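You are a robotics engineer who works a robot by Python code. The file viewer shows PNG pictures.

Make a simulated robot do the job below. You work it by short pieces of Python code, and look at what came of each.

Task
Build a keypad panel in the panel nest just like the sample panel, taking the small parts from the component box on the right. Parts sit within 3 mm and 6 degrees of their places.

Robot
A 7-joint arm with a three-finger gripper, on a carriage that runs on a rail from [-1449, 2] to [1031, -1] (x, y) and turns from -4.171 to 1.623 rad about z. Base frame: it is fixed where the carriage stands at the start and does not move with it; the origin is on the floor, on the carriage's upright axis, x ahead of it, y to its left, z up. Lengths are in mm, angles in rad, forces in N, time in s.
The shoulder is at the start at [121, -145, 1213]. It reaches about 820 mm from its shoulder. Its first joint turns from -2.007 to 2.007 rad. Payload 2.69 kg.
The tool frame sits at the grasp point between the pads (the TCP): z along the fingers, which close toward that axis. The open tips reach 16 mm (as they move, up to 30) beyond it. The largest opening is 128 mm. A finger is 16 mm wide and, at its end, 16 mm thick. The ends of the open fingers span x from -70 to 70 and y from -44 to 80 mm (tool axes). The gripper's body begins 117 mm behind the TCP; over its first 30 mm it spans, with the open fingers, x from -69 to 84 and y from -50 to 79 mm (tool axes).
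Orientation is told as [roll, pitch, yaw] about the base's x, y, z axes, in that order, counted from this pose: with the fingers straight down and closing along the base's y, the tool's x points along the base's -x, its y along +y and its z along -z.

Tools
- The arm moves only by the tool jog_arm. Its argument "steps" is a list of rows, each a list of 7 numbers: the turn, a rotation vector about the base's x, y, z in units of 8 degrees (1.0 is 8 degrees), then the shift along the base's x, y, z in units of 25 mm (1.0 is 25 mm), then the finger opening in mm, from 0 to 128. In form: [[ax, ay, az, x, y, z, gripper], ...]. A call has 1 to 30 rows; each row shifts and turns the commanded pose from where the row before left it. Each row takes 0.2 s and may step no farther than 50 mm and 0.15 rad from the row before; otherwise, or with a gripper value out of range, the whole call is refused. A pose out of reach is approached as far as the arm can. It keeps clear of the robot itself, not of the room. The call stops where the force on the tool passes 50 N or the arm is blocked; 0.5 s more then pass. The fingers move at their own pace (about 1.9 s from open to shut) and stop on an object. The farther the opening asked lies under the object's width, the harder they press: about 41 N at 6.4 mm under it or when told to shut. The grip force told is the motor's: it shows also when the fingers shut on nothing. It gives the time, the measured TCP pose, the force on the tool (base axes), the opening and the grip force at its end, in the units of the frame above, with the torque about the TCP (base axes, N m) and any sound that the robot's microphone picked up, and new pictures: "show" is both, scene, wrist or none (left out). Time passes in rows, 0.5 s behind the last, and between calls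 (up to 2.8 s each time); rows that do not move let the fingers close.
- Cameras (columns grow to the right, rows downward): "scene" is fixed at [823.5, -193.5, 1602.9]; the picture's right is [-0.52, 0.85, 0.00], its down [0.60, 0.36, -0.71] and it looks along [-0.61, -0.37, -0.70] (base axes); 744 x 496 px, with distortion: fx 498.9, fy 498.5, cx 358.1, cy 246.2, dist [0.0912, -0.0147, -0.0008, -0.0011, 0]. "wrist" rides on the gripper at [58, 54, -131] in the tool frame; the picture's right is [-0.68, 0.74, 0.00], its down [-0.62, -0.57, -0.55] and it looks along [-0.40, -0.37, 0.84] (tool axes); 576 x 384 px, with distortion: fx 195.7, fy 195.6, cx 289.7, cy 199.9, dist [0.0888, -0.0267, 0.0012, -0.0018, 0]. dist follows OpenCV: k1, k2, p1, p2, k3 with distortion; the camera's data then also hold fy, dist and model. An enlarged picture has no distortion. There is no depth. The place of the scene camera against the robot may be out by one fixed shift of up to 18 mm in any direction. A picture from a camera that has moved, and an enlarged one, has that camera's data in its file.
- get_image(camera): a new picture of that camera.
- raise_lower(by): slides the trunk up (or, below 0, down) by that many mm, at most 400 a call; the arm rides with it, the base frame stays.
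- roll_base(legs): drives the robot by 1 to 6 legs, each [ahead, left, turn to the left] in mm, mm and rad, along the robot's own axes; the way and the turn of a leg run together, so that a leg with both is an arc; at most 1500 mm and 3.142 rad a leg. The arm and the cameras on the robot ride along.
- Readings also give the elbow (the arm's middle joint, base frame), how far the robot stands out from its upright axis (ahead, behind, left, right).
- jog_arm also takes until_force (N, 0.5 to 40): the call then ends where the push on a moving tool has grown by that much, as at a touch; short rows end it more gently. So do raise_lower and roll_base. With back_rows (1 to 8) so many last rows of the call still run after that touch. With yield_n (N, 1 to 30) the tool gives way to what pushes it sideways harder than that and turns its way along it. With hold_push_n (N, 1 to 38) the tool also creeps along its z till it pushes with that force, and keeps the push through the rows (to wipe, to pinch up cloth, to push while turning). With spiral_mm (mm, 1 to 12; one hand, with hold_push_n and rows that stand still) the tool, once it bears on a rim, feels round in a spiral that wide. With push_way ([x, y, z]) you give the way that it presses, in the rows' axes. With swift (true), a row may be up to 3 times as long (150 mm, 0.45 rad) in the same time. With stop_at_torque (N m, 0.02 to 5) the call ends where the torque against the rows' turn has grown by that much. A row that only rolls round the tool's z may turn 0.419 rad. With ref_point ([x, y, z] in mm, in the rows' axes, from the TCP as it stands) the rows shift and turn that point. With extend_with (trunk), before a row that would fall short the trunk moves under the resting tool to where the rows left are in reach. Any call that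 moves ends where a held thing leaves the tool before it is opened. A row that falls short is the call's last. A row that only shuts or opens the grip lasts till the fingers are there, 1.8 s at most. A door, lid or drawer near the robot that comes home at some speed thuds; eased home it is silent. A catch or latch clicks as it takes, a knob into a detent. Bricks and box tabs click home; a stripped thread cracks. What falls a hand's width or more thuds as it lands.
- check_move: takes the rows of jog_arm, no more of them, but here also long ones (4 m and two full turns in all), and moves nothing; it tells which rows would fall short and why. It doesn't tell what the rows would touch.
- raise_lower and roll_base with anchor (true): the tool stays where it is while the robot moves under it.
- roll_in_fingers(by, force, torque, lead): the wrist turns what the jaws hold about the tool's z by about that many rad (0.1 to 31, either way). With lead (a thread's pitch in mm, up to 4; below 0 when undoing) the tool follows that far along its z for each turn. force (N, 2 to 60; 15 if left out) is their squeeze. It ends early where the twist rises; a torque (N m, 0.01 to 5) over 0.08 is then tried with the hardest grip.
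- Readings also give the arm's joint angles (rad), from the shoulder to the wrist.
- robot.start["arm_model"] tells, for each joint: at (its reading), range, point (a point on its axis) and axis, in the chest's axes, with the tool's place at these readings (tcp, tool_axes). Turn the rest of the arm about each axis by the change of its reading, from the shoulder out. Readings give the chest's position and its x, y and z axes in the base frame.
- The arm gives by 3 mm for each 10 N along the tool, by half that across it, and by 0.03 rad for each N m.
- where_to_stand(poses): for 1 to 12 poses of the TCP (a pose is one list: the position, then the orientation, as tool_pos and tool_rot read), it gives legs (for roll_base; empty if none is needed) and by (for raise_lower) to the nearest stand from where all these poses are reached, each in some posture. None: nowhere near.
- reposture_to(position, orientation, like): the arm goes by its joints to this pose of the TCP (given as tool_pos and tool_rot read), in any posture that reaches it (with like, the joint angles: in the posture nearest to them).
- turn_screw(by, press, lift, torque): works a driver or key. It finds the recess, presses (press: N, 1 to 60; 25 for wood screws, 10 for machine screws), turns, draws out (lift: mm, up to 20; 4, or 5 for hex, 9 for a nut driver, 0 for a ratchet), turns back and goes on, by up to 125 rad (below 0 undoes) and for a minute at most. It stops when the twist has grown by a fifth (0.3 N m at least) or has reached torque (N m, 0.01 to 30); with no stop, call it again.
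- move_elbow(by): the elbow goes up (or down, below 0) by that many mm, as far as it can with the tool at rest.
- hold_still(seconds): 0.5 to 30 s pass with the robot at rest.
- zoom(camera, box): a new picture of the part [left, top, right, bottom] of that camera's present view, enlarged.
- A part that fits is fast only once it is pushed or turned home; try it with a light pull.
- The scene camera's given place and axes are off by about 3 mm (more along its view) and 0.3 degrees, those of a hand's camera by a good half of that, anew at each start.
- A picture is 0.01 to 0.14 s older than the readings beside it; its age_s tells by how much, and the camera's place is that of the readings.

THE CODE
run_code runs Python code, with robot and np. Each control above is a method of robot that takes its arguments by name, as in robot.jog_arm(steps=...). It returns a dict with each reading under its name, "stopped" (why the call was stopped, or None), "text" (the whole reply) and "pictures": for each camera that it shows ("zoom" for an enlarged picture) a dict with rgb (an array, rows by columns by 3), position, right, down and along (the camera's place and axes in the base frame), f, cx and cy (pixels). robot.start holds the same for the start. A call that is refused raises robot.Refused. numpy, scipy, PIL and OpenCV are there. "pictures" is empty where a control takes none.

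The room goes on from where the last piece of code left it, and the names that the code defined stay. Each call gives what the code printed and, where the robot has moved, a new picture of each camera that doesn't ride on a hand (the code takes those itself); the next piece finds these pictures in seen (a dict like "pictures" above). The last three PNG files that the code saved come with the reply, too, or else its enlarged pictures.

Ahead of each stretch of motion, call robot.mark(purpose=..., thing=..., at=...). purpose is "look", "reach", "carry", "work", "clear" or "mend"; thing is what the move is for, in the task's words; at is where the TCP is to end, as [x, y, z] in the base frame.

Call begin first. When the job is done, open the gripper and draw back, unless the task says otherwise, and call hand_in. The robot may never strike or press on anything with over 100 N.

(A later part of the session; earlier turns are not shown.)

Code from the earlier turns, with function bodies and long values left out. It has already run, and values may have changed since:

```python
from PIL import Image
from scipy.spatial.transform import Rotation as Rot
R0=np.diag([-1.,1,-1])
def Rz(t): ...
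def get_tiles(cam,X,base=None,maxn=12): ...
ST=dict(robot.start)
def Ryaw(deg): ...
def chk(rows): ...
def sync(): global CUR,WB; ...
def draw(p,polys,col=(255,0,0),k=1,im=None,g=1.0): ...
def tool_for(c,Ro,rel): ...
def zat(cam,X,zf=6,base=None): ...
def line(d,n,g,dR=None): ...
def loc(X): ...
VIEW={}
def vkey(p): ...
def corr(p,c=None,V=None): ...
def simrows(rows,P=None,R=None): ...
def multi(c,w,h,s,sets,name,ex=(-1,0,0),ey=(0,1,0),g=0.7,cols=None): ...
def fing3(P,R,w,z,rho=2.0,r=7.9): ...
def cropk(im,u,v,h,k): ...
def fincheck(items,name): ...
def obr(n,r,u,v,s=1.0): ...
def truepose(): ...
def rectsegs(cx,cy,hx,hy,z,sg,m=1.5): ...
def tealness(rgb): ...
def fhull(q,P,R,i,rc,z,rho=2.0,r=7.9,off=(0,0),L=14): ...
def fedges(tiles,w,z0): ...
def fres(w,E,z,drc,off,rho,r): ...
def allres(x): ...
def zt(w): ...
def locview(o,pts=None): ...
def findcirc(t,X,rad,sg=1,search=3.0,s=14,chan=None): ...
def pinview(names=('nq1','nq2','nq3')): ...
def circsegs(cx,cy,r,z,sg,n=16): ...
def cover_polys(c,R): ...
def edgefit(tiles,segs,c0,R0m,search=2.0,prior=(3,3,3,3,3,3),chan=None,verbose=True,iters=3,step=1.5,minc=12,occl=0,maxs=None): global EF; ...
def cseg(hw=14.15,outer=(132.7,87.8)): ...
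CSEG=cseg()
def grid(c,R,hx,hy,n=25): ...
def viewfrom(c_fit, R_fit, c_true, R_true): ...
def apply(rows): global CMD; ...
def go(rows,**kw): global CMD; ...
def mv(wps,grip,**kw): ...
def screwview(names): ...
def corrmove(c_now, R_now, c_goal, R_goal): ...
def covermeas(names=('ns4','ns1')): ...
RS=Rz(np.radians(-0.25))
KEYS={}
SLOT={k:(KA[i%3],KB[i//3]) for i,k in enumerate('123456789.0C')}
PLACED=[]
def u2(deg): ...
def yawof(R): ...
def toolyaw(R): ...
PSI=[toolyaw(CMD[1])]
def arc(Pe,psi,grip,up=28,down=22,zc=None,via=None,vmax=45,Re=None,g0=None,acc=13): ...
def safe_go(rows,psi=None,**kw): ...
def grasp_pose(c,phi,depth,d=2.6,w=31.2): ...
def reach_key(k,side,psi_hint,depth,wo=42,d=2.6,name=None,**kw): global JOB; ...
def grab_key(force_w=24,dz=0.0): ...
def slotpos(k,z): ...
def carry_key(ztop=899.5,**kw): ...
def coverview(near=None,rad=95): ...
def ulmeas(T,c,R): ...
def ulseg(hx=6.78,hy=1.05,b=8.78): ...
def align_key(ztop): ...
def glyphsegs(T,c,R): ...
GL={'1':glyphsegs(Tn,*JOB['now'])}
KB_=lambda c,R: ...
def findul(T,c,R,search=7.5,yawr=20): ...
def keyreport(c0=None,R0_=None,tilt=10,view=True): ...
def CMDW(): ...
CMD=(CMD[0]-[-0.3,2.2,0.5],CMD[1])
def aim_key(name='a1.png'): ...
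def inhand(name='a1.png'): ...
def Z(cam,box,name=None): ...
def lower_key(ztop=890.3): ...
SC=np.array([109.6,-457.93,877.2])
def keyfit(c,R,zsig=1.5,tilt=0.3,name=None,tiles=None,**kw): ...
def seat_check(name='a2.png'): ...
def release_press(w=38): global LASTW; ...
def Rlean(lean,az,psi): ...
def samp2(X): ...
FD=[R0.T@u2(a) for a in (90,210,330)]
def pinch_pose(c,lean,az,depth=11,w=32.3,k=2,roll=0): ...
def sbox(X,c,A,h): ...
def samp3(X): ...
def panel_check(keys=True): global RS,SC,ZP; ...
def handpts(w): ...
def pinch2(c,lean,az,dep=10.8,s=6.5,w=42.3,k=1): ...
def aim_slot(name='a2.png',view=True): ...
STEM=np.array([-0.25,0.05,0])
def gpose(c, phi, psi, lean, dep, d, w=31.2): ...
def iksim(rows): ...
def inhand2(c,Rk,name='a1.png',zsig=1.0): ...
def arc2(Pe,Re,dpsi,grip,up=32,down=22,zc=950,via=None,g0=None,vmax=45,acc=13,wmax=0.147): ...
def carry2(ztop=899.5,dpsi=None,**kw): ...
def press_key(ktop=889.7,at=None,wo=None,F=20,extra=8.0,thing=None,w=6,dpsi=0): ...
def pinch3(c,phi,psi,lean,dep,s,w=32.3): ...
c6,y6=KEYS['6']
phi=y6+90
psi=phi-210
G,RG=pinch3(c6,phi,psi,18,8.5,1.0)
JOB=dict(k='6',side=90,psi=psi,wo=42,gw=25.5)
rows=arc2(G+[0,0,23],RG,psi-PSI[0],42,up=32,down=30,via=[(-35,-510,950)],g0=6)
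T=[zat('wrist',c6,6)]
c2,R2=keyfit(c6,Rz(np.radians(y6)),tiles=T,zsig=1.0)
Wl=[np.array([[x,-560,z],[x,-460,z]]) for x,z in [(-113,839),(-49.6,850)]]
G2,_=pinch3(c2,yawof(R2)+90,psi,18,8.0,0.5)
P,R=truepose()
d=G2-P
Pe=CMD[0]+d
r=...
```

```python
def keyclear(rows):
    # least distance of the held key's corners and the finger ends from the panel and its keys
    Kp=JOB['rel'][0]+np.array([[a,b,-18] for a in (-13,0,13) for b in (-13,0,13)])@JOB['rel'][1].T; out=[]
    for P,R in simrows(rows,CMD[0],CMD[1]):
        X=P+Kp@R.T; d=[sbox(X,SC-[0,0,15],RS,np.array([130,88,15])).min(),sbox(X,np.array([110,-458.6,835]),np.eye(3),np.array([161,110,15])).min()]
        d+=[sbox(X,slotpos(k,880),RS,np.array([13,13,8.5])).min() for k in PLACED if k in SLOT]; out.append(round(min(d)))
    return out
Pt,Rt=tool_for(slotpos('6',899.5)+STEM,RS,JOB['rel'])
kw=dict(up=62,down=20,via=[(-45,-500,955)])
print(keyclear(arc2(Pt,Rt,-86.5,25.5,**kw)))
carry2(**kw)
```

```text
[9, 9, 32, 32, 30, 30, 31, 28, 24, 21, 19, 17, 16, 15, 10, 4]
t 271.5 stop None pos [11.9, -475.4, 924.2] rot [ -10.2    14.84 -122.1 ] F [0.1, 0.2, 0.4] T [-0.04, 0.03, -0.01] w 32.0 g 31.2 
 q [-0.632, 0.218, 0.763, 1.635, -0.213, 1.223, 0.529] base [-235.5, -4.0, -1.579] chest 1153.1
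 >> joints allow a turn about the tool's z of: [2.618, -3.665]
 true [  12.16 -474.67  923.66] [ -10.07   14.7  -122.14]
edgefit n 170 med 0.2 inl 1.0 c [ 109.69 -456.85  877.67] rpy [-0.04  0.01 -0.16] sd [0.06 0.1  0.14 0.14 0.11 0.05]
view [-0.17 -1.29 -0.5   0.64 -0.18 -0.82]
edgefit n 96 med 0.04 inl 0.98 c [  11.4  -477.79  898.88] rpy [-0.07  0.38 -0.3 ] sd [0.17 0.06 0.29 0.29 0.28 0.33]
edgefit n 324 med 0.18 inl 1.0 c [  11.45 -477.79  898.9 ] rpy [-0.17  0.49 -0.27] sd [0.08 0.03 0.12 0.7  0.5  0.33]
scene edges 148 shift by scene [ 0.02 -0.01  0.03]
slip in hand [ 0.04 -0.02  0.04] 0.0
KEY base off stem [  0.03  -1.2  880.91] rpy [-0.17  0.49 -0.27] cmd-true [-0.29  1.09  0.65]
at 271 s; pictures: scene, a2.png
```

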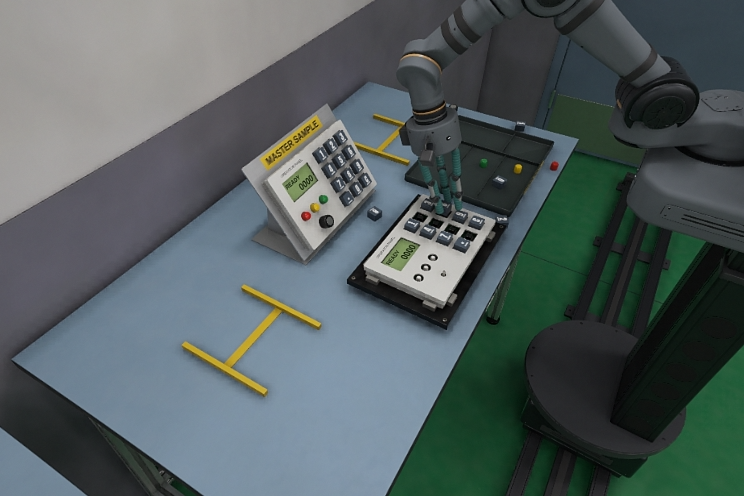

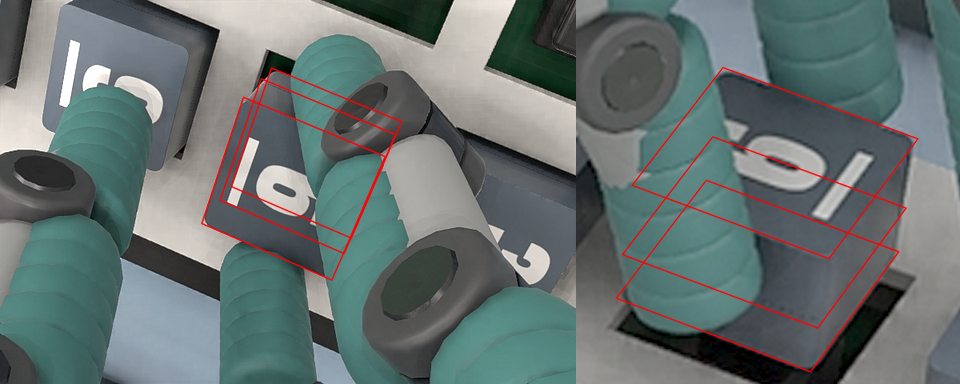

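```python
def first_lower(ztop):
    e=CMD[0]-truepose()[0]; JOB['off'][:2]-=0.5*(np.array([0.35,0.85])-e[:2]); r=lower_key(ztop=ztop); aim_slot(); return r
r=first_lower(891.5)
```

```text
t 273.2 stop stopped in row 5: the force on the tool changed by as much as was asked; the commanded pose now lies on the row's line, as far along as the tool got pos [13.1, -473.4, 918.1] rot [ -10.2    14.84 -122.1 ] F [-0.4, -0.1, 0.7] T [-0.01, -0.02, 0.03] w 32.0 g 31.4 
 q [-0.635, 0.22, 0.771, 1.644, -0.204, 1.203, 0.536] base [-235.5, -4.0, -1.579] chest 1153.0
 >> joints allow a turn about the tool's z of: [2.618, -3.665] | stopped in row 5: the force on the tool changed by as much as was asked; the commanded pose now lies on the row's line, as far along as the tool got
 true [  12.3  -473.18  918.26] [ -10.25   14.77 -122.16]
edgefit n 171 med 0.14 inl 1.0 c [ 109.15 -457.04  877.29] rpy [ 0.11  0.11 -0.2 ] sd [0.06 0.09 0.12 0.13 0.1  0.04]
view [ 0.11 -0.67 -0.06 -1.98 -1.83 -0.16]
edgefit n 99 med 0.08 inl 0.96 c [  12.03 -476.07  893.76] rpy [-0.14  0.52 -0.21] sd [0.16 0.06 0.28 0.29 0.28 0.33]
edgefit n 329 med 0.19 inl 1.0 c [  12.04 -476.06  893.71] rpy [-0.34  0.59 -0.14] sd [0.07 0.03 0.12 0.69 0.49 0.33]
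scene edges 151 shift by scene [-0.03  0.01 -0.06]
slip in hand [-0.03  0.02 -0.05] 0.1
KEY base off stem [  0.6    0.48 875.71] rpy [-0.34  0.59 -0.14] cmd-true [-0.25  0.76  0.31]
at 273 s; pictures: scene, a2.png
```

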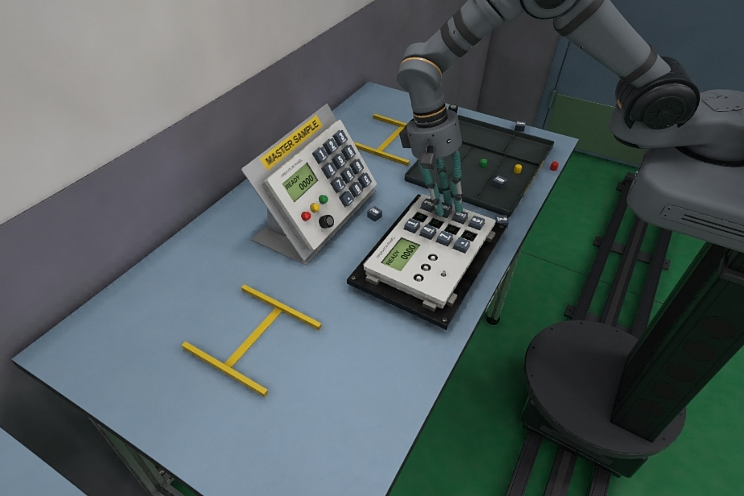

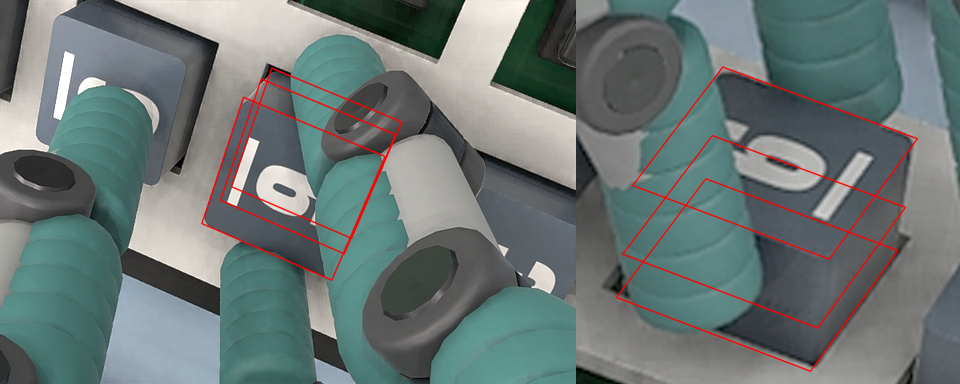

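```python
release_press(38)
```

```text
t 273.8 stop None pos [14.1, -474.7, 917.5] rot [ -10.31   14.67 -122.1 ] F [0.9, 0.1, -0.5] T [0.0, 0.02, 0.02] w 37.5 g 0.1 
 q [-0.634, 0.218, 0.775, 1.635, -0.208, 1.208, 0.534] base [-235.4, -4.0, -1.579] chest 1153.0
 >> mean force: [-0.44, -0.31, 0.35] | joints allow a turn about the tool's z of: [2.618, -3.665]
 true [  13.67 -473.32  919.72] [ -10.39   14.82 -122.1 ]
edgefit n 167 med 0.15 inl 1.0 c [ 109.77 -455.95  878.77] rpy [ 0.14  0.14 -0.1 ] sd [0.06 0.09 0.13 0.13 0.1  0.05]
view [-0.67 -1.64 -1.53 -2.53 -2.44 -1.91]
edgefit n 114 med 0.05 inl 0.96 c [  11.4  -476.37  889.7 ] rpy [ 0.01 -0.01  1.39] sd [0.15 0.06 0.27 0.29 0.27 0.32]
edgefit n 373 med 0.23 inl 0.99 c [  11.35 -476.34  889.57] rpy [-0.3   0.27  1.49] sd [0.07 0.03 0.11 0.65 0.4  0.32]
key off slot [ -0.15   0.36 889.57] yaw 1.5
t 276.1 stop None pos [10.8, -476.2, 914.7] rot [   0.46   -0.17 -122.15] F [0.4, 0.6, 20.1] T [-0.03, 0.0, 0.01] w 4.8 g 1.5 
 q [-0.777, 0.346, 0.572, 2.039, -0.155, 0.609, 0.827] base [-235.5, -4.0, -1.579] chest 1154.3
 >> joints allow a turn about the tool's z of: [2.269, -4.014] | heard: snap
 true [  10.8  -475.03  914.85] [   0.24   -0.16 -122.06]
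at 276 s; pictures: scene, a2.png
```

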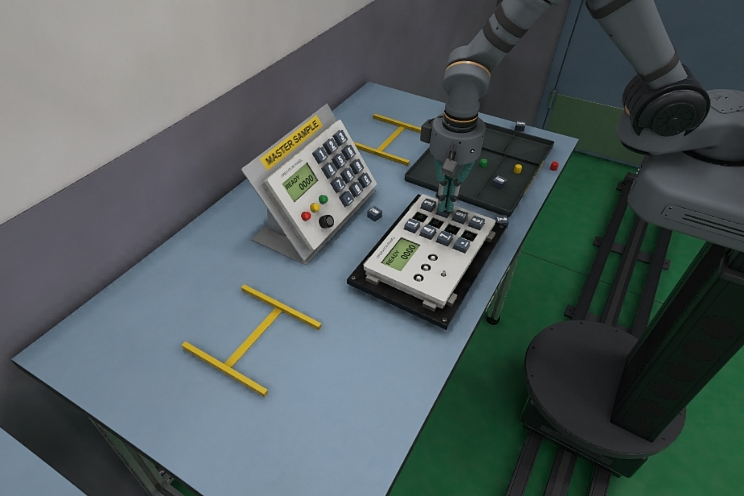

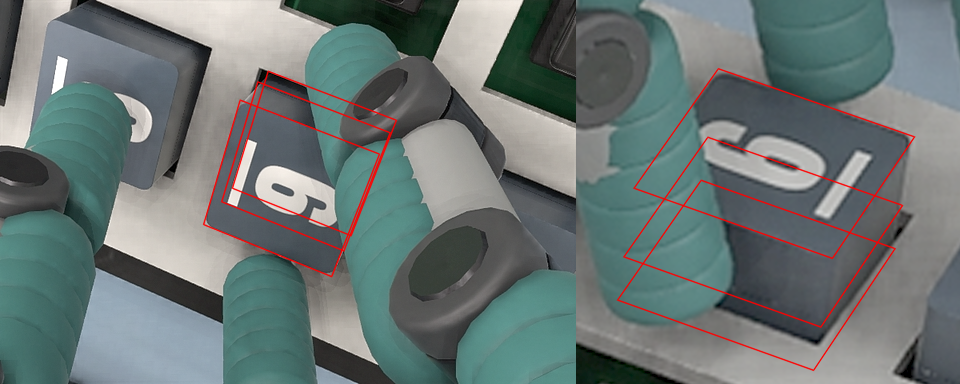

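```python
c0_,y0_=KEYS['2']; phi=y0_; psi=-117.1
G,RG=pinch3(c0_,phi,psi,18,8.0,2.5); print(G,psi,PLACED)
JOB=dict(k='2',side=0,psi=psi,wo=41,gw=25.5)
robot.mark(purpose='reach',thing='key 2',at=[float(v) for v in G])
rows=arc2(G+[0,0,25],RG,psi-PSI[0],41,up=32,down=30,via=[(-25,-430,952),(-72,-378,940)],g0=6)
r=safe_go(rows,psi)
T=[zat('wrist',c0_,6)]
c2,R2=keyfit(c0_,Rz(np.radians(y0_)),tiles=T,zsig=1.0); GL['2']=glyphsegs(T,c2,R2); print(c2-c0_,yawof(R2))
Wl=[np.array([[-113,-420,839],[-113,-358,839]]),np.array([[-50.5,-420,850],[-50.5,-348.6,850],[0,-348.6,850]])]
Image.fromarray(draw(zat('wrist',c0_,3),Wl+KB_(c2,R2),k=2,g=0.7)).save('a1.png')
```

```text
[ -83.54 -371.19  862.22] -117.1 ['1', '4', '7', '.', '9', 'C', '3', '6']
t 278.2 stop None pos [-81.4, -369.9, 887.6] rot [  -9.11  -15.41 -116.2 ] F [0.0, -0.6, 0.6] T [0.0, -0.03, 0.01] w 40.8 g 0.1 
 q [-1.482, 1.203, 0.571, 2.398, -1.41, 0.354, 1.958] base [-235.5, -4.0, -1.579] chest 1155.6
 >> joints allow a turn about the tool's z of: [1.571, -5.236]
 true [ -82.55 -370.1   887.09] [  -9.11  -15.37 -116.16]
edgefit n 152 med 0.32 inl 0.91 c [ -78.77 -366.65  838.55] rpy [   0.11   -0.03 -147.24] sd [0.21 0.1  0.32 0.28 0.24 0.26]
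[ 0.61  1.85 -0.15] -147.23710688623612
at 278 s; pictures: scene, a1.png
```

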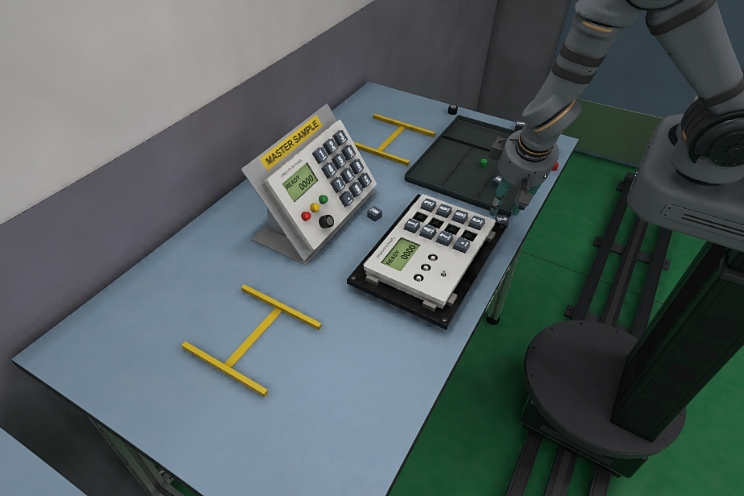

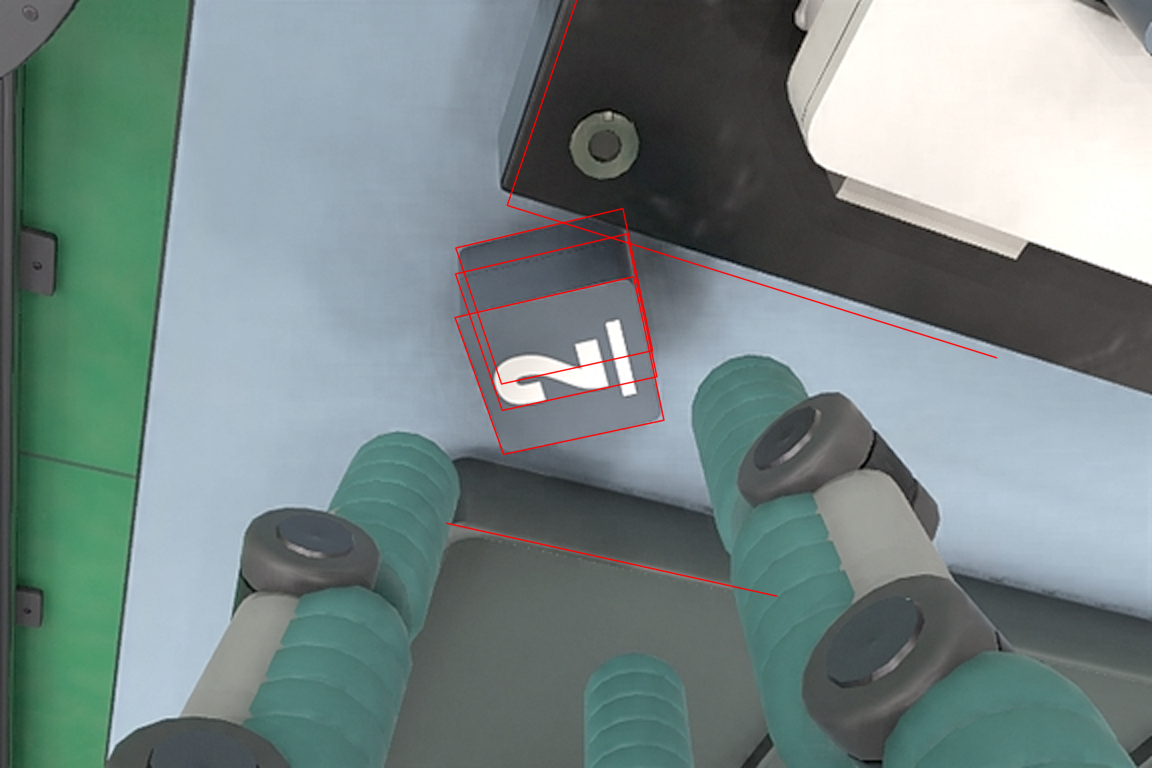

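```python
G2,_=pinch3(c2,yawof(R2),psi,18,8.0,2.0); P,R=truepose(); d=G2-P; print(d)
Pe=CMD[0]+d
r=safe_go(mv([(np.r_[Pe[:2],Pe[2]+12],None),(Pe,None)],41,vmax=9,acc=6,blend=4),until_force=4)
if r and not r['stopped']:
    r=go([[0]*6+[25.5]]); c3,R3=inhand2(c2,R2)
    Pt,Rt=tool_for(slotpos('2',899.5)+STEM,RS,JOB['rel'])
    kw=dict(up=62,down=22,via=[(-50,-395,956),(25,-485,954)])
    rows=arc2(Pt,Rt,-JOB['yaw'],25.5,**kw); print(keyclear(rows)); chk(rows)
```

```text
[  0.04   1.05 -25.03]
t 279.6 stop None pos [-82.0, -369.3, 861.8] rot [  -9.05  -15.41 -116.08] F [0.0, -0.1, -0.9] T [-0.02, -0.02, 0.0] w 40.8 g 0.1 
 q [-1.606, 1.349, 0.693, 2.311, -1.532, 0.344, 2.068] base [-235.5, -4.0, -1.579] chest 1155.6
 >> joints allow a turn about the tool's z of: [1.396, -5.585]
 true [ -83.48 -369.61  861.58] [  -9.17  -15.39 -116.18]
t 280.9 stop None pos [-81.7, -369.7, 861.9] rot [  -9.17  -15.41 -115.85] F [-0.5, 0.2, 0.7] T [-0.04, -0.01, -0.02] w 31.9 g 34.0 
 q [-1.607, 1.351, 0.693, 2.309, -1.534, 0.344, 2.066] base [-235.5, -4.0, -1.579] chest 1155.6
 >> mean force: [0.08, -0.19, 0.3] | joints allow a turn about the tool's z of: [1.396, -5.585]
 true [ -83.85 -369.97  861.96] [  -9.22  -15.46 -115.86]
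edgefit n 107 med 0.25 inl 1.0 c [ -80.6  -367.3   839.05] rpy [   0.1    -0.1  -147.58] sd [0.39 0.2  0.49 0.26 0.29 0.38]
edgefit n 232 med 0.17 inl 1.0 c [ -80.39 -367.25  839.28] rpy [  -0.27   -0.04 -147.86] sd [0.35 0.17 0.44 0.43 0.44 0.37]
finger ends in key frame [array([ 1.7, 21.2, -8.7]), array([  2.3, -20.3,  -8.9]), array([36.2,  0.9,  2.3])] w 31.9 F 34.0
[11, 11, 32, 35, 34, 34, 36, 36, 34, 31, 27, 26, 26, 25, 25, 25, 24, 22, 20, 17, 16, 11, 4]
23 rows: every row is in reach
at 281 s; pictures: scene, a1.png
```

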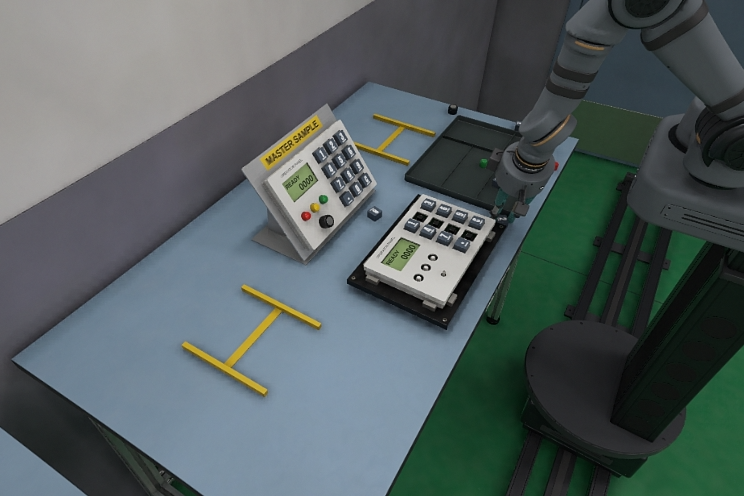

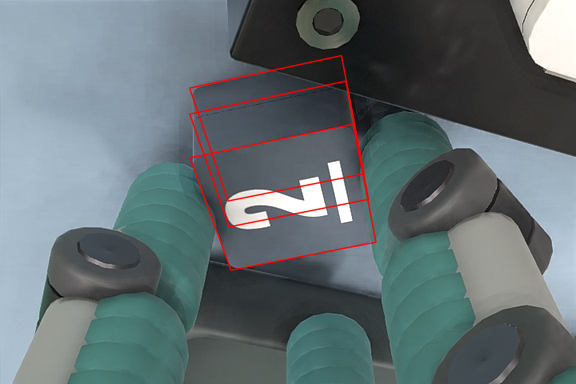

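```python
carry2(**kw)
```

```text
t 285.9 stop None pos [55.9, -513.8, 922.4] rot [ -9.17 -15.41  31.4 ] F [-0.5, 0.0, 0.4] T [-0.01, -0.02, 0.01] w 31.9 g 34.1 
 q [0.127, -0.78, 0.689, 1.813, 0.375, 0.592, -2.051] base [-235.5, -4.0, -1.579] chest 1155.4
 >> joints allow a turn about the tool's z of: [5.411, -1.047]
 true [  53.13 -516.42  921.23] [ -9.15 -15.37  31.52]
edgefit n 127 med 0.21 inl 0.98 c [ 104.92 -458.62  881.25] rpy [ 0.07 -0.17 -0.13] sd [0.14 0.18 0.22 0.25 0.07 0.05]
view [ 5.    0.95 -3.52 -1.18  2.91 -1.34]
edgefit n 117 med 0.23 inl 0.98 c [  53.27 -516.24  894.63] rpy [-0.22  0.26 -0.52] sd [0.26 0.04 0.3  0.32 0.21 0.34]
edgefit n 294 med 0.24 inl 0.99 c [  52.43 -516.11  895.57] rpy [ 0.49  0.8  -0.11] sd [0.2  0.04 0.23 0.42 0.25 0.32]
scene edges 53 shift by scene [-0.79  0.08  0.9 ]
slip in hand [-0.88  0.08  0.83] 0.4
KEY base off stem [  1.06  -1.17 877.58] rpy [ 0.49  0.8  -0.11] cmd-true [-2.29  1.3   4.77]
at 286 s; pictures: scene, a2.png
```

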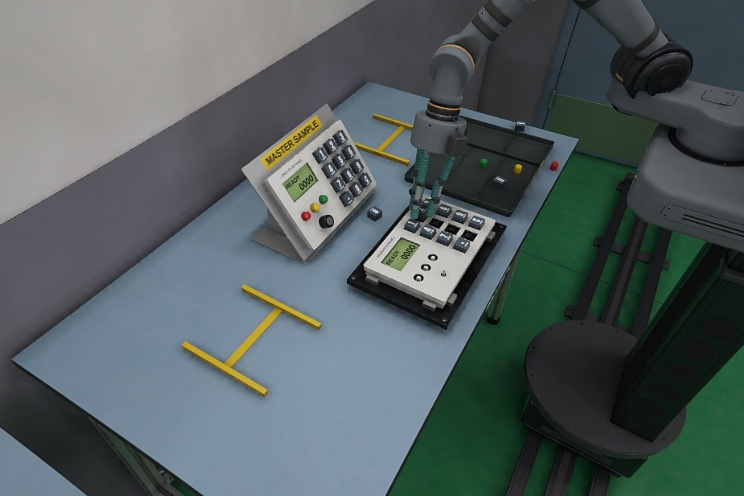

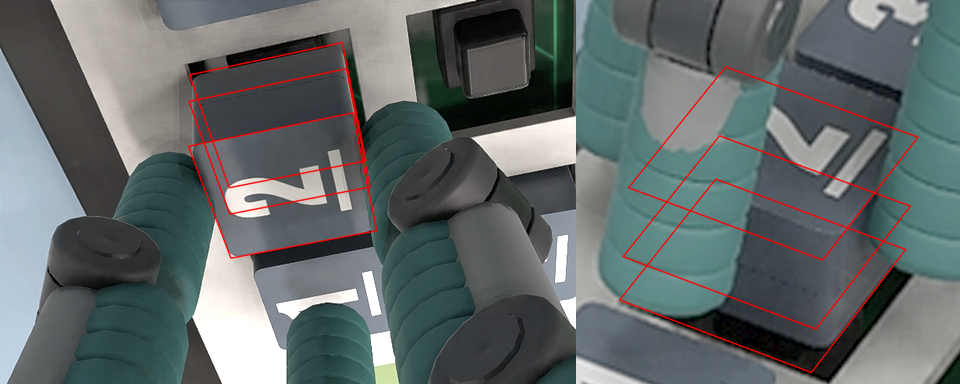

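```python
def hidden(X,cam,held=True):
    X=np.atleast_2d(X); D=cam-X; D=D/np.linalg.norm(D,axis=1)[:,None]; h=np.zeros(len(X),bool); P,R=truepose()
    B=[(slotpos(k,883),RS,np.array([13.2,13.2,5.8])) for k in PLACED if k in SLOT]
    B+=[(np.r_[(SC+RS@np.array([a,20,0]))[:2],884],RS,np.array([9,9,7.])) for a,n in zip((39.8,71.6,103.4),('green','yellow','red')) if n in PLACED]
    if held and JOB.get('k') in SLOT and 'rel' in JOB and JOB['k'] not in PLACED: B.append((P+R@(JOB['rel'][0]-9*JOB['rel'][1][:,2]),R@JOB['rel'][1],np.array([13.5,13.5,9.5])))
    for s in np.arange(0.5,60,1.5):
        Y=X+s*D
        for c,A,hh in B: h|=sbox(Y,c,A,hh)<1.6
    w=ST['width']; r=w/2+8; F=[]
    for f in FD:
        F+=[(P+R@(f*(r+u*(30.5-r))+[0,0,zt(w)-6-u*65]),10 if u<0.3 else 16) for u in np.linspace(0,1,10)]+[(P+R@(f*36+[0,0,z]),16) for z in range(-50,-120,-10)]
    for c,rad in F:
        v=c-X; t=(v*D).sum(1); h|=(t>0)&(np.linalg.norm(v-t[:,None]*D,axis=1)<rad)
    return h
def pieces(S,L=3.0):
    o=[]
    for p0,p1,n,sg in S:
        p0,p1=np.array(p0,float),np.array(p1,float); m=max(1,int(np.linalg.norm(p1-p0)/L))
        o+=[(p0+(p1-p0)*i/m,p0+(p1-p0)*(i+1)/m,n,sg) for i in range(m)]
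    return o
def cover_segs(cam,held=True):
    S=[s_ for s_ in CSEG if not any(abs((s_[0][0]+s_[1][0])/2-SLOT[k][0])<16 and abs((s_[0][1]+s_[1][1])/2-SLOT[k][1])<16 for k in PLACED if k in SLOT)]
    S=pieces(S+sum([circsegs(a,20,10,0,-1) for a,n in zip((39.8,71.6,103.4),('green','yellow','red')) if n not in PLACED and n!=JOB.get('k')],[]),2.0)
    h=hidden(SC+np.array([(s_[0]+s_[1])/2 for s_ in S])@RS.T,cam,held); return [s_ for s_,x in zip(S,h) if not x]
def coverview(show=None,held=True):
    global TCV
    VIEW.pop(vkey(WB),None)
    S=cover_segs(corr(WB)['position'],held)
    TCV=T=get_tiles('wrist',grid(SC,RS,134,89),WB,maxn=7)
    c,R=edgefit(T,S,SC,RS,search=2.6,occl=1,step=3,iters=4,prior=(1.2,1.2,1.0,0.2,0.2,0.3),minc=20)
    viewfrom(c,R,SC,RS)
    if show: Image.fromarray(draw(WB,[SC+np.array([s_[0],s_[1]])@RS.T for s_ in S],k=2,g=0.9)).save(show)
    return EF['inl']
JOB['rel']=(lambda P,R:(R.T@(c3-P),R.T@R3))(np.array([-83.85,-369.97,861.96]),Rot.from_euler('xyz',[-9.22,-15.46,-115.86],degrees=True).as_matrix()@R0)
coverview('a1.png'); aim_slot(view=False)
```

```text
edgefit n 221 med 0.17 inl 1.0 c [ 107.92 -459.99  876.7 ] rpy [-0.1  -0.11 -0.16] sd [0.1  0.1  0.15 0.1  0.08 0.06]
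view [ 1.89  1.82  0.73  1.82  1.86 -0.88]
edgefit n 117 med 0.21 inl 0.99 c [  50.3  -514.95  898.95] rpy [-0.03  0.19 -0.45] sd [0.26 0.04 0.3  0.33 0.21 0.33]
edgefit n 384 med 0.18 inl 1.0 c [  50.61 -514.95  898.58] rpy [-0.02 -0.03 -0.52] sd [0.05 0.02 0.06 0.38 0.22 0.28]
scene edges 143 shift by scene [ 0.36 -0.05 -0.41]
slip in hand [ 0.27 -0.06 -0.48] -0.0
KEY base off stem [ -0.5   -0.17 880.58] rpy [-0.02 -0.03 -0.52] cmd-true [0.71 0.07 0.45]
at 286 s; pictures: a1.png, a2.png
```

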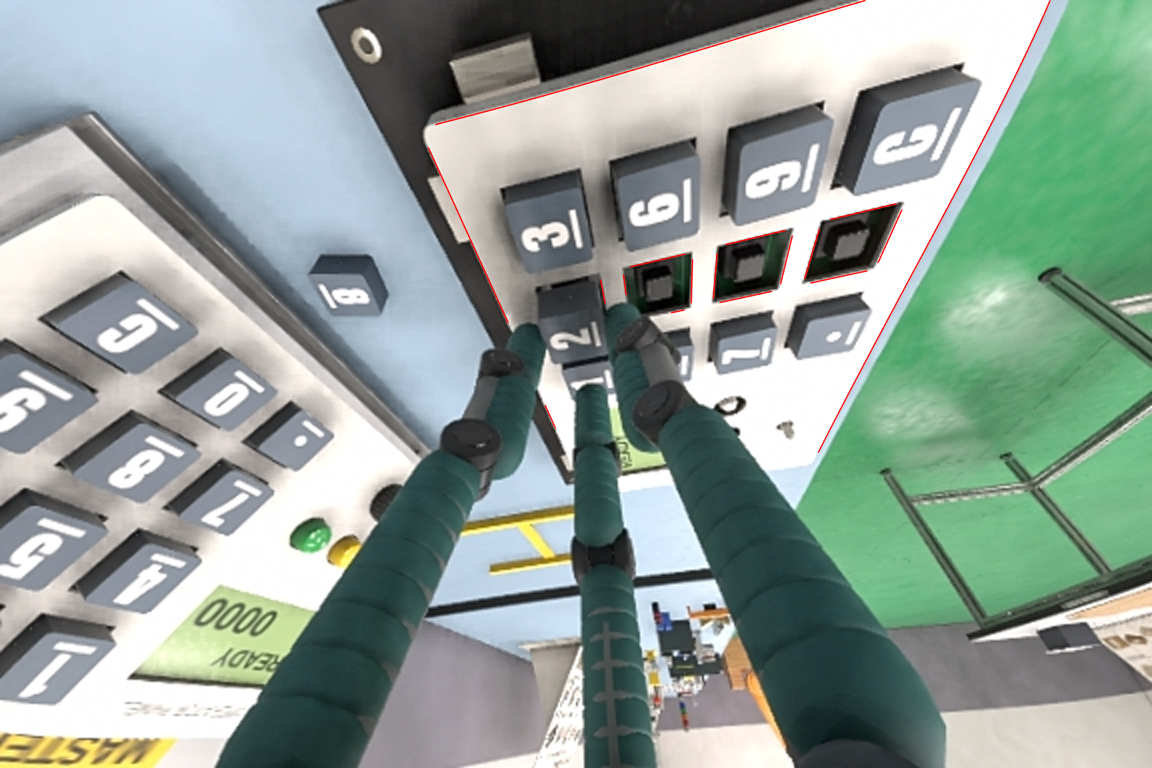

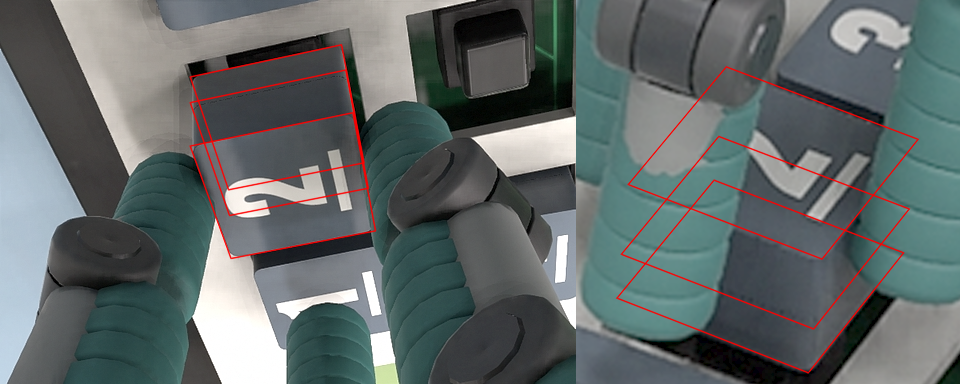

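```python
r=first_lower(892.0)
```

```text
t 287.2 stop None pos [55.4, -513.5, 916.4] rot [ -9.05 -15.41  31.4 ] F [0.5, -0.4, 2.6] T [0.02, 0.0, 0.01] w 31.9 g 34.4 
 q [0.131, -0.787, 0.703, 1.812, 0.391, 0.576, -2.054] base [-235.5, -4.0, -1.579] chest 1155.4
 >> joints allow a turn about the tool's z of: [5.411, -1.047]
 true [  56.03 -515.49  917.01] [ -9.23 -15.42  31.38]
edgefit n 220 med 0.17 inl 1.0 c [ 109.81 -459.11  877.08] rpy [-0.08 -0.1  -0.2 ] sd [0.1  0.09 0.14 0.09 0.07 0.06]
view [-0.01  0.9   0.34  1.33  1.66 -0.15]
edgefit n 115 med 0.14 inl 1.0 c [  51.73 -514.97  893.96] rpy [ 0.   -0.12 -0.65] sd [0.23 0.04 0.26 0.29 0.2  0.33]
edgefit n 388 med 0.19 inl 1.0 c [  51.68 -514.93  893.99] rpy [-0.09 -0.09 -0.63] sd [0.05 0.02 0.05 0.38 0.21 0.29]
scene edges 150 shift by scene [ 0.26 -0.04 -0.29]
slip in hand [ 0.   -0.01  0.  ] 0.0
KEY base off stem [  0.6   -0.17 875.99] rpy [-0.09 -0.09 -0.63] cmd-true [-0.01  0.59 -1.54]
at 287 s; pictures: scene, a2.png
```

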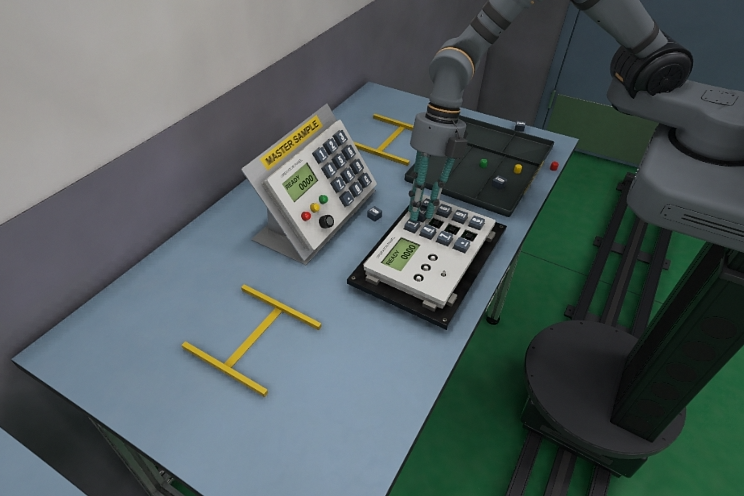

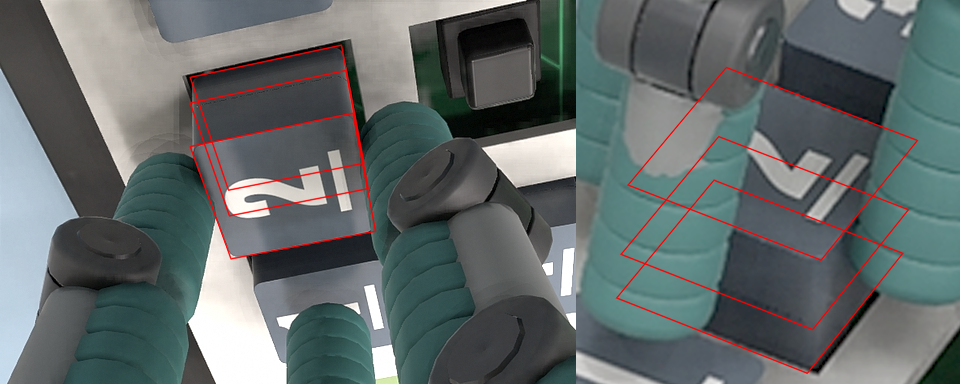

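```python
release_press(38)
```

```text
t 287.7 stop None pos [56.2, -514.1, 915.8] rot [ -9.   -15.41  31.68] F [-0.2, -0.2, 0.2] T [-0.01, 0.03, -0.02] w 37.7 g 0.0 
 q [0.131, -0.787, 0.707, 1.81, 0.391, 0.579, -2.061] base [-235.5, -4.0, -1.579] chest 1155.4
 >> mean force: [0.11, -0.27, 0.83] | joints allow a turn about the tool's z of: [5.411, -1.047]
 true [  55.44 -515.21  915.84] [ -8.99 -15.51  31.65]
edgefit n 220 med 0.17 inl 1.0 c [ 109.64 -458.96  877.46] rpy [ 0.07 -0.1  -0.26] sd [0.1  0.09 0.13 0.09 0.07 0.05]
view [ 0.21  0.94  0.08 -1.27  1.74  0.88]
edgefit n 152 med 0.37 inl 0.98 c [  50.79 -514.41  889.95] rpy [ 0.01  0.09 -0.36] sd [0.26 0.04 0.31 0.27 0.23 0.28]
edgefit n 452 med 0.22 inl 0.98 c [  51.13 -514.46  889.54] rpy [-0.22 -0.07 -0.34] sd [0.05 0.02 0.05 0.36 0.22 0.26]
key off slot [ -0.24   0.38 889.54] yaw -0.3
t 290.0 stop None pos [52.0, -516.2, 913.9] rot [-0.23  0.   30.65] F [-1.1, -0.6, 17.7] T [0.1, 0.12, 0.01] w 3.3 g 0.8 
 q [-0.14, -0.593, 0.742, 1.667, -0.22, 0.848, -1.604] base [-235.5, -4.0, -1.579] chest 1154.6
 >> joints allow a turn about the tool's z of: [4.887, -1.396] | heard: snap
 true [  50.56 -515.61  915.42] [-0.42 -0.2  30.75]
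at 290 s; pictures: scene, a2.png
```

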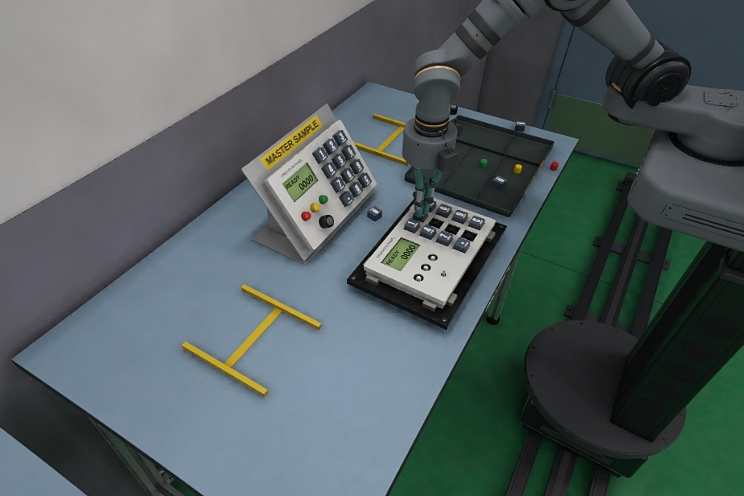

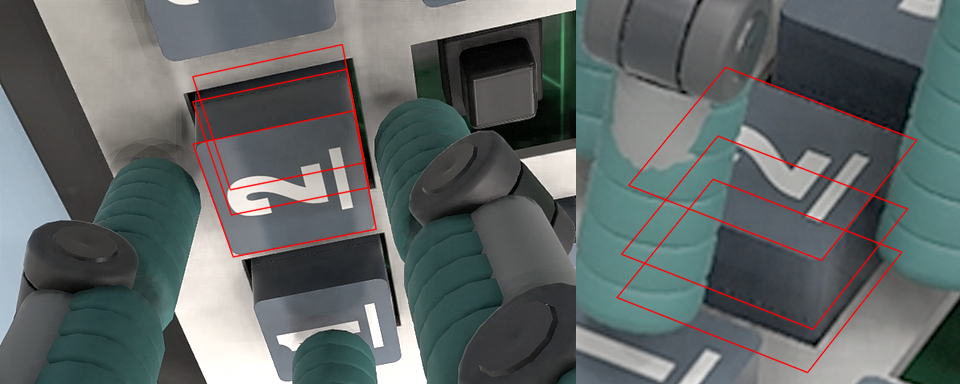

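```python
c0_,y0_=KEYS['0']; phi=y0_+180; psi=phi-330
G,RG=pinch3(c0_,phi,psi,14,7.5,1.0); print(G,psi,PLACED)
JOB=dict(k='0',side=180,psi=psi,wo=41,gw=25.5)
robot.mark(purpose='reach',thing='key 0',at=[float(v) for v in G])
rows=arc2(G+[0,0,20],RG,psi-PSI[0],41,up=32,down=24,g0=6)
r=safe_go(rows,psi)
T=[zat('wrist',c0_,6)]
c2,R2=keyfit(c0_,Rz(np.radians(y0_)),tiles=T,zsig=1.0); GL['0']=glyphsegs(T,c2,R2); print(c2-c0_,yawof(R2))
Wl=[np.array([[-250,-450,z],[-170,-450,z]]) for z in (824.5,829)]
Image.fromarray(draw(zat('wrist',c0_,3),Wl+KB_(c2,R2),k=2,g=0.7)).save('a1.png')
```

```text
[-206.72 -424.5   866.27] 18.608922636313423 ['1', '4', '7', '.', '9', 'C', '3', '6', '2']
t 292.7 stop None pos [-207.7, -421.8, 885.0] rot [ -7.16 -11.86  19.37] F [-0.2, 0.6, -0.3] T [0.01, 0.0, -0.01] w 40.7 g 0.1 
 q [1.019, -1.375, 0.597, 2.279, 0.918, 0.283, -2.578] base [-235.5, -4.0, -1.579] chest 1156.6
 >> joints allow a turn about the tool's z of: [6.283, -0.873]
 true [-207.94 -424.19  886.36] [ -7.26 -11.89  19.25]
edgefit n 162 med 0.23 inl 0.98 c [-212.82 -423.99  843.16] rpy [  0.07  -0.19 168.25] sd [0.21 0.09 0.34 0.27 0.27 0.23]
[-0.56 -0.61  0.66] 168.24704550963295
at 293 s; pictures: scene, a1.png
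```

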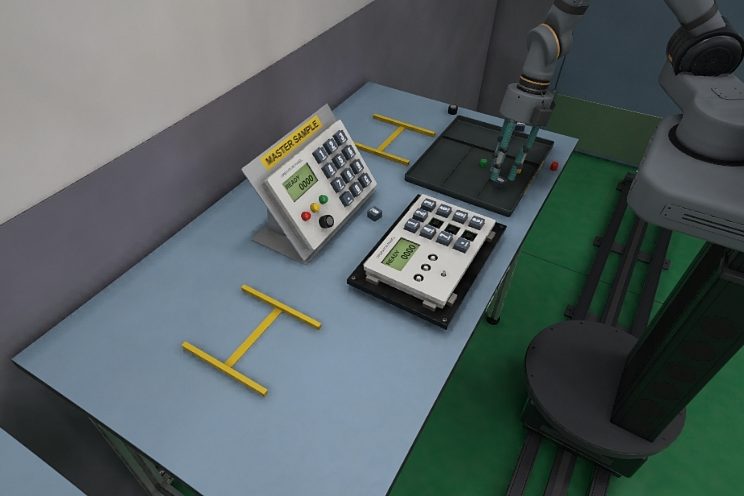

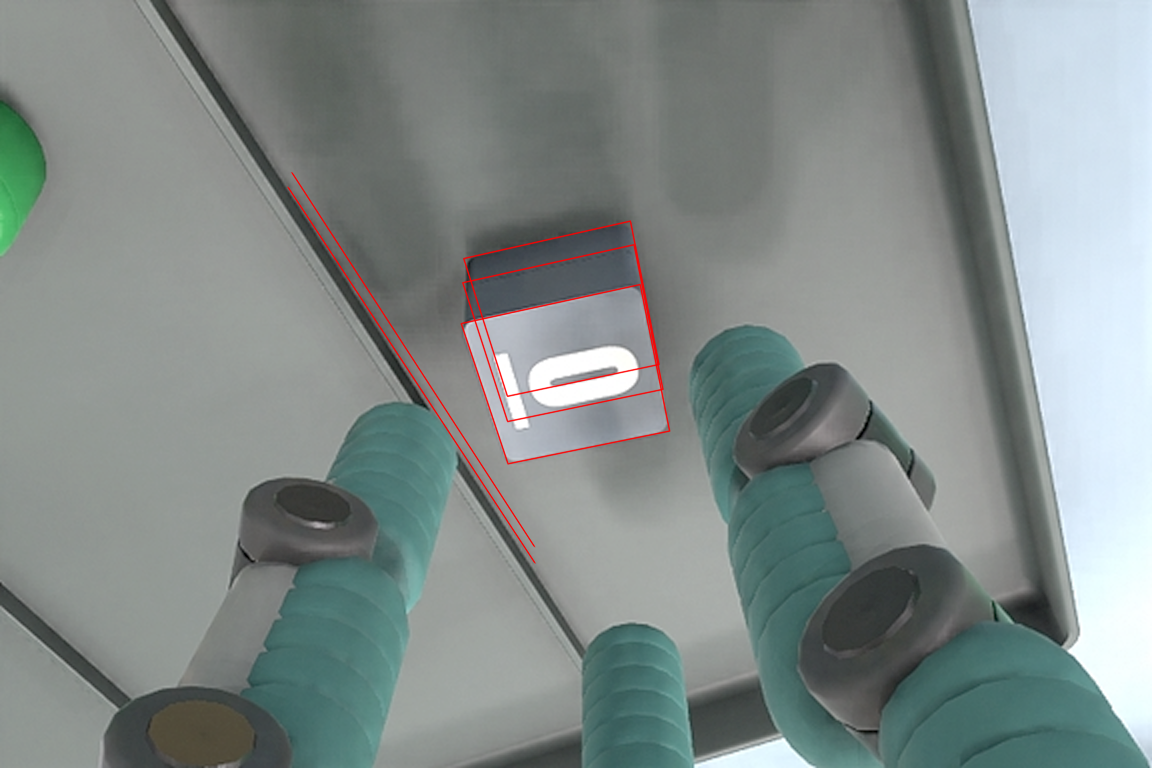

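```python
TCAP={'green':[zat('wrist',np.array([-262,-482,835.]),5)]}
try: TCAP['yellow']=[zat('wrist',np.array([-283,-400,835.]),4)]
except Exception as e: print(e)
G2,_=pinch3(c2,yawof(R2)+180,psi,14,7.5,1.0); P,R=truepose(); d=G2-P; print(d)
Pe=CMD[0]+d
r=safe_go(mv([(np.r_[Pe[:2],Pe[2]+10],None),(Pe,None)],41,vmax=9,acc=6,blend=4),until_force=4)
if r and not r['stopped']:
    r=go([[0]*6+[25.5]]); c3,R3=inhand2(c2,R2)
    Pt,Rt=tool_for(slotpos('0',899.5)+STEM,RS,JOB['rel'])
    kw=dict(up=40,down=22,via=[(-160,-418,945),(10,-403,954)])
    rows=arc2(Pt,Rt,-JOB['yaw'],25.5,**kw); print(keyclear(rows)); chk(rows)
```

```text
[  0.66  -0.95 -19.43]
t 294.1 stop None pos [-206.1, -426.2, 867.2] rot [ -7.1  -11.97  19.19] F [0.0, 0.5, 0.2] T [0.02, -0.02, -0.02] w 40.7 g 0.0 
 q [1.094, -1.457, 0.682, 2.21, 0.983, 0.271, -2.63] base [-235.5, -4.0, -1.579] chest 1156.6
 >> joints allow a turn about the tool's z of: [6.283, -0.873]
 true [-207.25 -426.34  867.4 ] [ -7.19 -11.91  19.24]
t 295.3 stop None pos [-206.2, -426.2, 867.3] rot [ -7.1  -11.97  19.19] F [0.0, -0.1, -0.3] T [0.02, 0.01, -0.03] w 32.2 g 31.7 
 q [1.096, -1.459, 0.682, 2.21, 0.983, 0.271, -2.63] base [-235.5, -4.0, -1.579] chest 1156.6
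 >> mean force: [0.2, 0.01, -0.04] | joints allow a turn about the tool's z of: [6.283, -0.873]
 true [-207.24 -426.27  867.42] [ -7.21 -11.91  19.25]
edgefit n 118 med 0.23 inl 1.0 c [-213.61 -425.34  843.68] rpy [  0.15  -0.25 167.27] sd [0.38 0.19 0.55 0.29 0.28 0.3 ]
edgefit n 248 med 0.21 inl 1.0 c [-213.42 -425.42  843.42] rpy [  0.13  -0.17 167.2 ] sd [0.34 0.15 0.48 0.54 0.36 0.36]
finger ends in key frame [array([ -1.1, -21.2,  -7.3]), array([-2. , 20.5, -7.2]), array([-36.6,  -1.1,   1.5])] w 32.2 F 31.7
[146, 143, 137, 130, 122, 114, 105, 97, 88, 79, 71, 64, 55, 44, 35, 29, 22, 22, 23, 22, 20, 17, 15, 11, 4]
25 rows: every row is in reach
at 295 s; pictures: scene, a1.png
```

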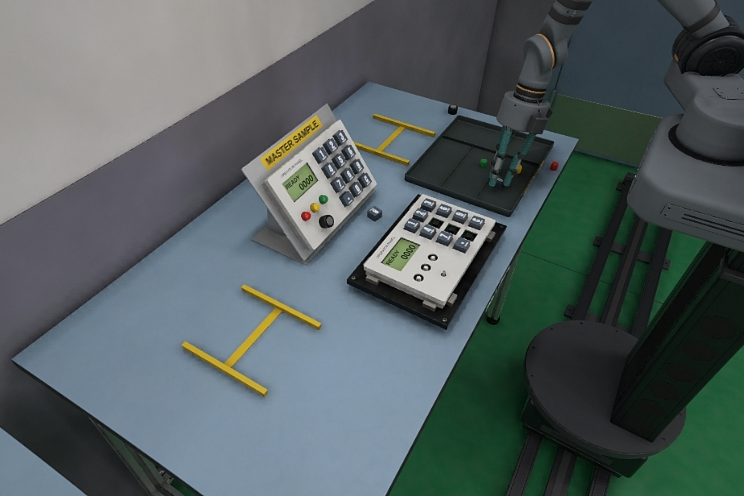

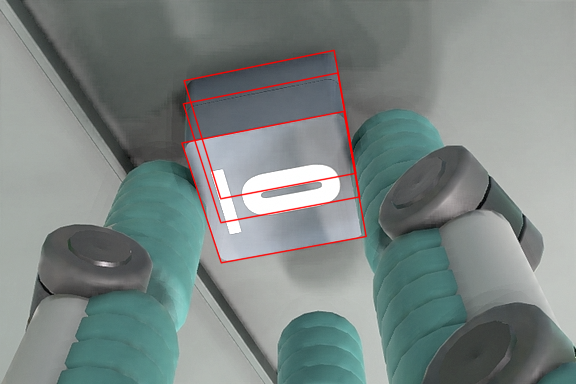

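```python
def panel_check(keys=True):
    global SC,RS,ZP
    ZP=[zat('scene',SC+[-55,0,0],5),zat('scene',SC+[65,0,0],5)]
    S=cover_segs(corr(ZP[0])['position'],held=False)
    c2,R2=edgefit(ZP,S,SC,RS,search=2,prior=(3,3,0.01,0.05,0.05,1),iters=3,minc=15,step=1,occl=1,verbose=False); print('panel shift',c2-SC,'yaw',round(yawof(R2),2),EF['n'],EF['inl'])
    if EF['inl']>0.9 and EF['n']>200: SC=np.r_[c2[:2],877.2]; RS=Rz(np.radians(yawof(R2)))
    if keys:
        for k in [k for k in SLOT if k in PLACED]:
            c=slotpos(k,888.5)+[-0.3,0.2,0]
            c2,R2=edgefit(ZP,GL.get(k,[])+rectsegs(0,0,12.87,12.87,0,0,m=2.5),c,RS,search=1.3,prior=(0.05,1,3,0.1,0.1,3),iters=3,minc=5,step=0.8,verbose=False); print(' key',k,c2-slotpos(k,0),'yaw',round(yawof(R2),1),EF['n'])
panel_check()
carry2(**kw)
```

```text
panel shift [-0.05 -0.04  0.  ] yaw -0.16 634 1.0
 key 1 [ -0.3    0.41 888.26] yaw 0.4 223
 key 2 [ -0.3    0.51 888.49] yaw -0.2 263
 key 3 [ -0.3    0.36 888.16] yaw -0.5 275
 key 4 [ -0.3    0.4  888.46] yaw -2.2 273
 key 6 [ -0.3    0.25 888.15] yaw 1.4 229
 key 7 [ -0.3    0.31 888.49] yaw 1.9 245
 key 9 [ -0.3    0.13 888.16] yaw 1.7 278
 key . [ -0.3    0.29 888.67] yaw -1.1 182
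 key C [ -0.3    0.18 888.37] yaw -0.4 271
t 301.2 stop None pos [44.0, -404.2, 923.6] rot [  -7.16  -12.09 -148.28] F [0.4, 0.8, 0.7] T [-0.01, -0.01, 0.0] w 32.2 g 31.7 
 q [0.239, -1.356, 0.826, 1.484, -0.469, 1.241, 1.873] base [-235.5, -4.0, -1.579] chest 1157.4
 >> joints allow a turn about the tool's z of: [1.222, -4.887]
 true [  44.25 -403.56  924.51] [  -7.15  -12.09 -148.29]
edgefit n 193 med 0.17 inl 1.0 c [ 109.49 -456.72  877.37] rpy [ 0.23  0.26 -0.6 ] sd [0.11 0.1  0.12 0.12 0.08 0.06]
view [-0.96 -0.45 -0.14 -4.06 -4.57  7.54]
edgefit n 112 med 0.19 inl 0.91 c [  50.3  -404.82  900.06] rpy [-0.1  -0.28  0.02] sd [0.34 0.08 0.45 0.38 0.25 0.37]
edgefit n 445 med 0.25 inl 0.98 c [  49.23 -404.67  898.69] rpy [-0.54  0.32  0.23] sd [0.11 0.03 0.13 0.53 0.28 0.42]
scene edges 203 shift by scene [-0.84  0.16 -1.09]
slip in hand [-0.71  0.19 -1.14] 0.1
KEY base off stem [ -2.3   -3.96 880.69] rpy [-0.54  0.32  0.23] cmd-true [ 1.62  3.9  -0.3 ]
at 301 s; pictures: scene, a2.png
```

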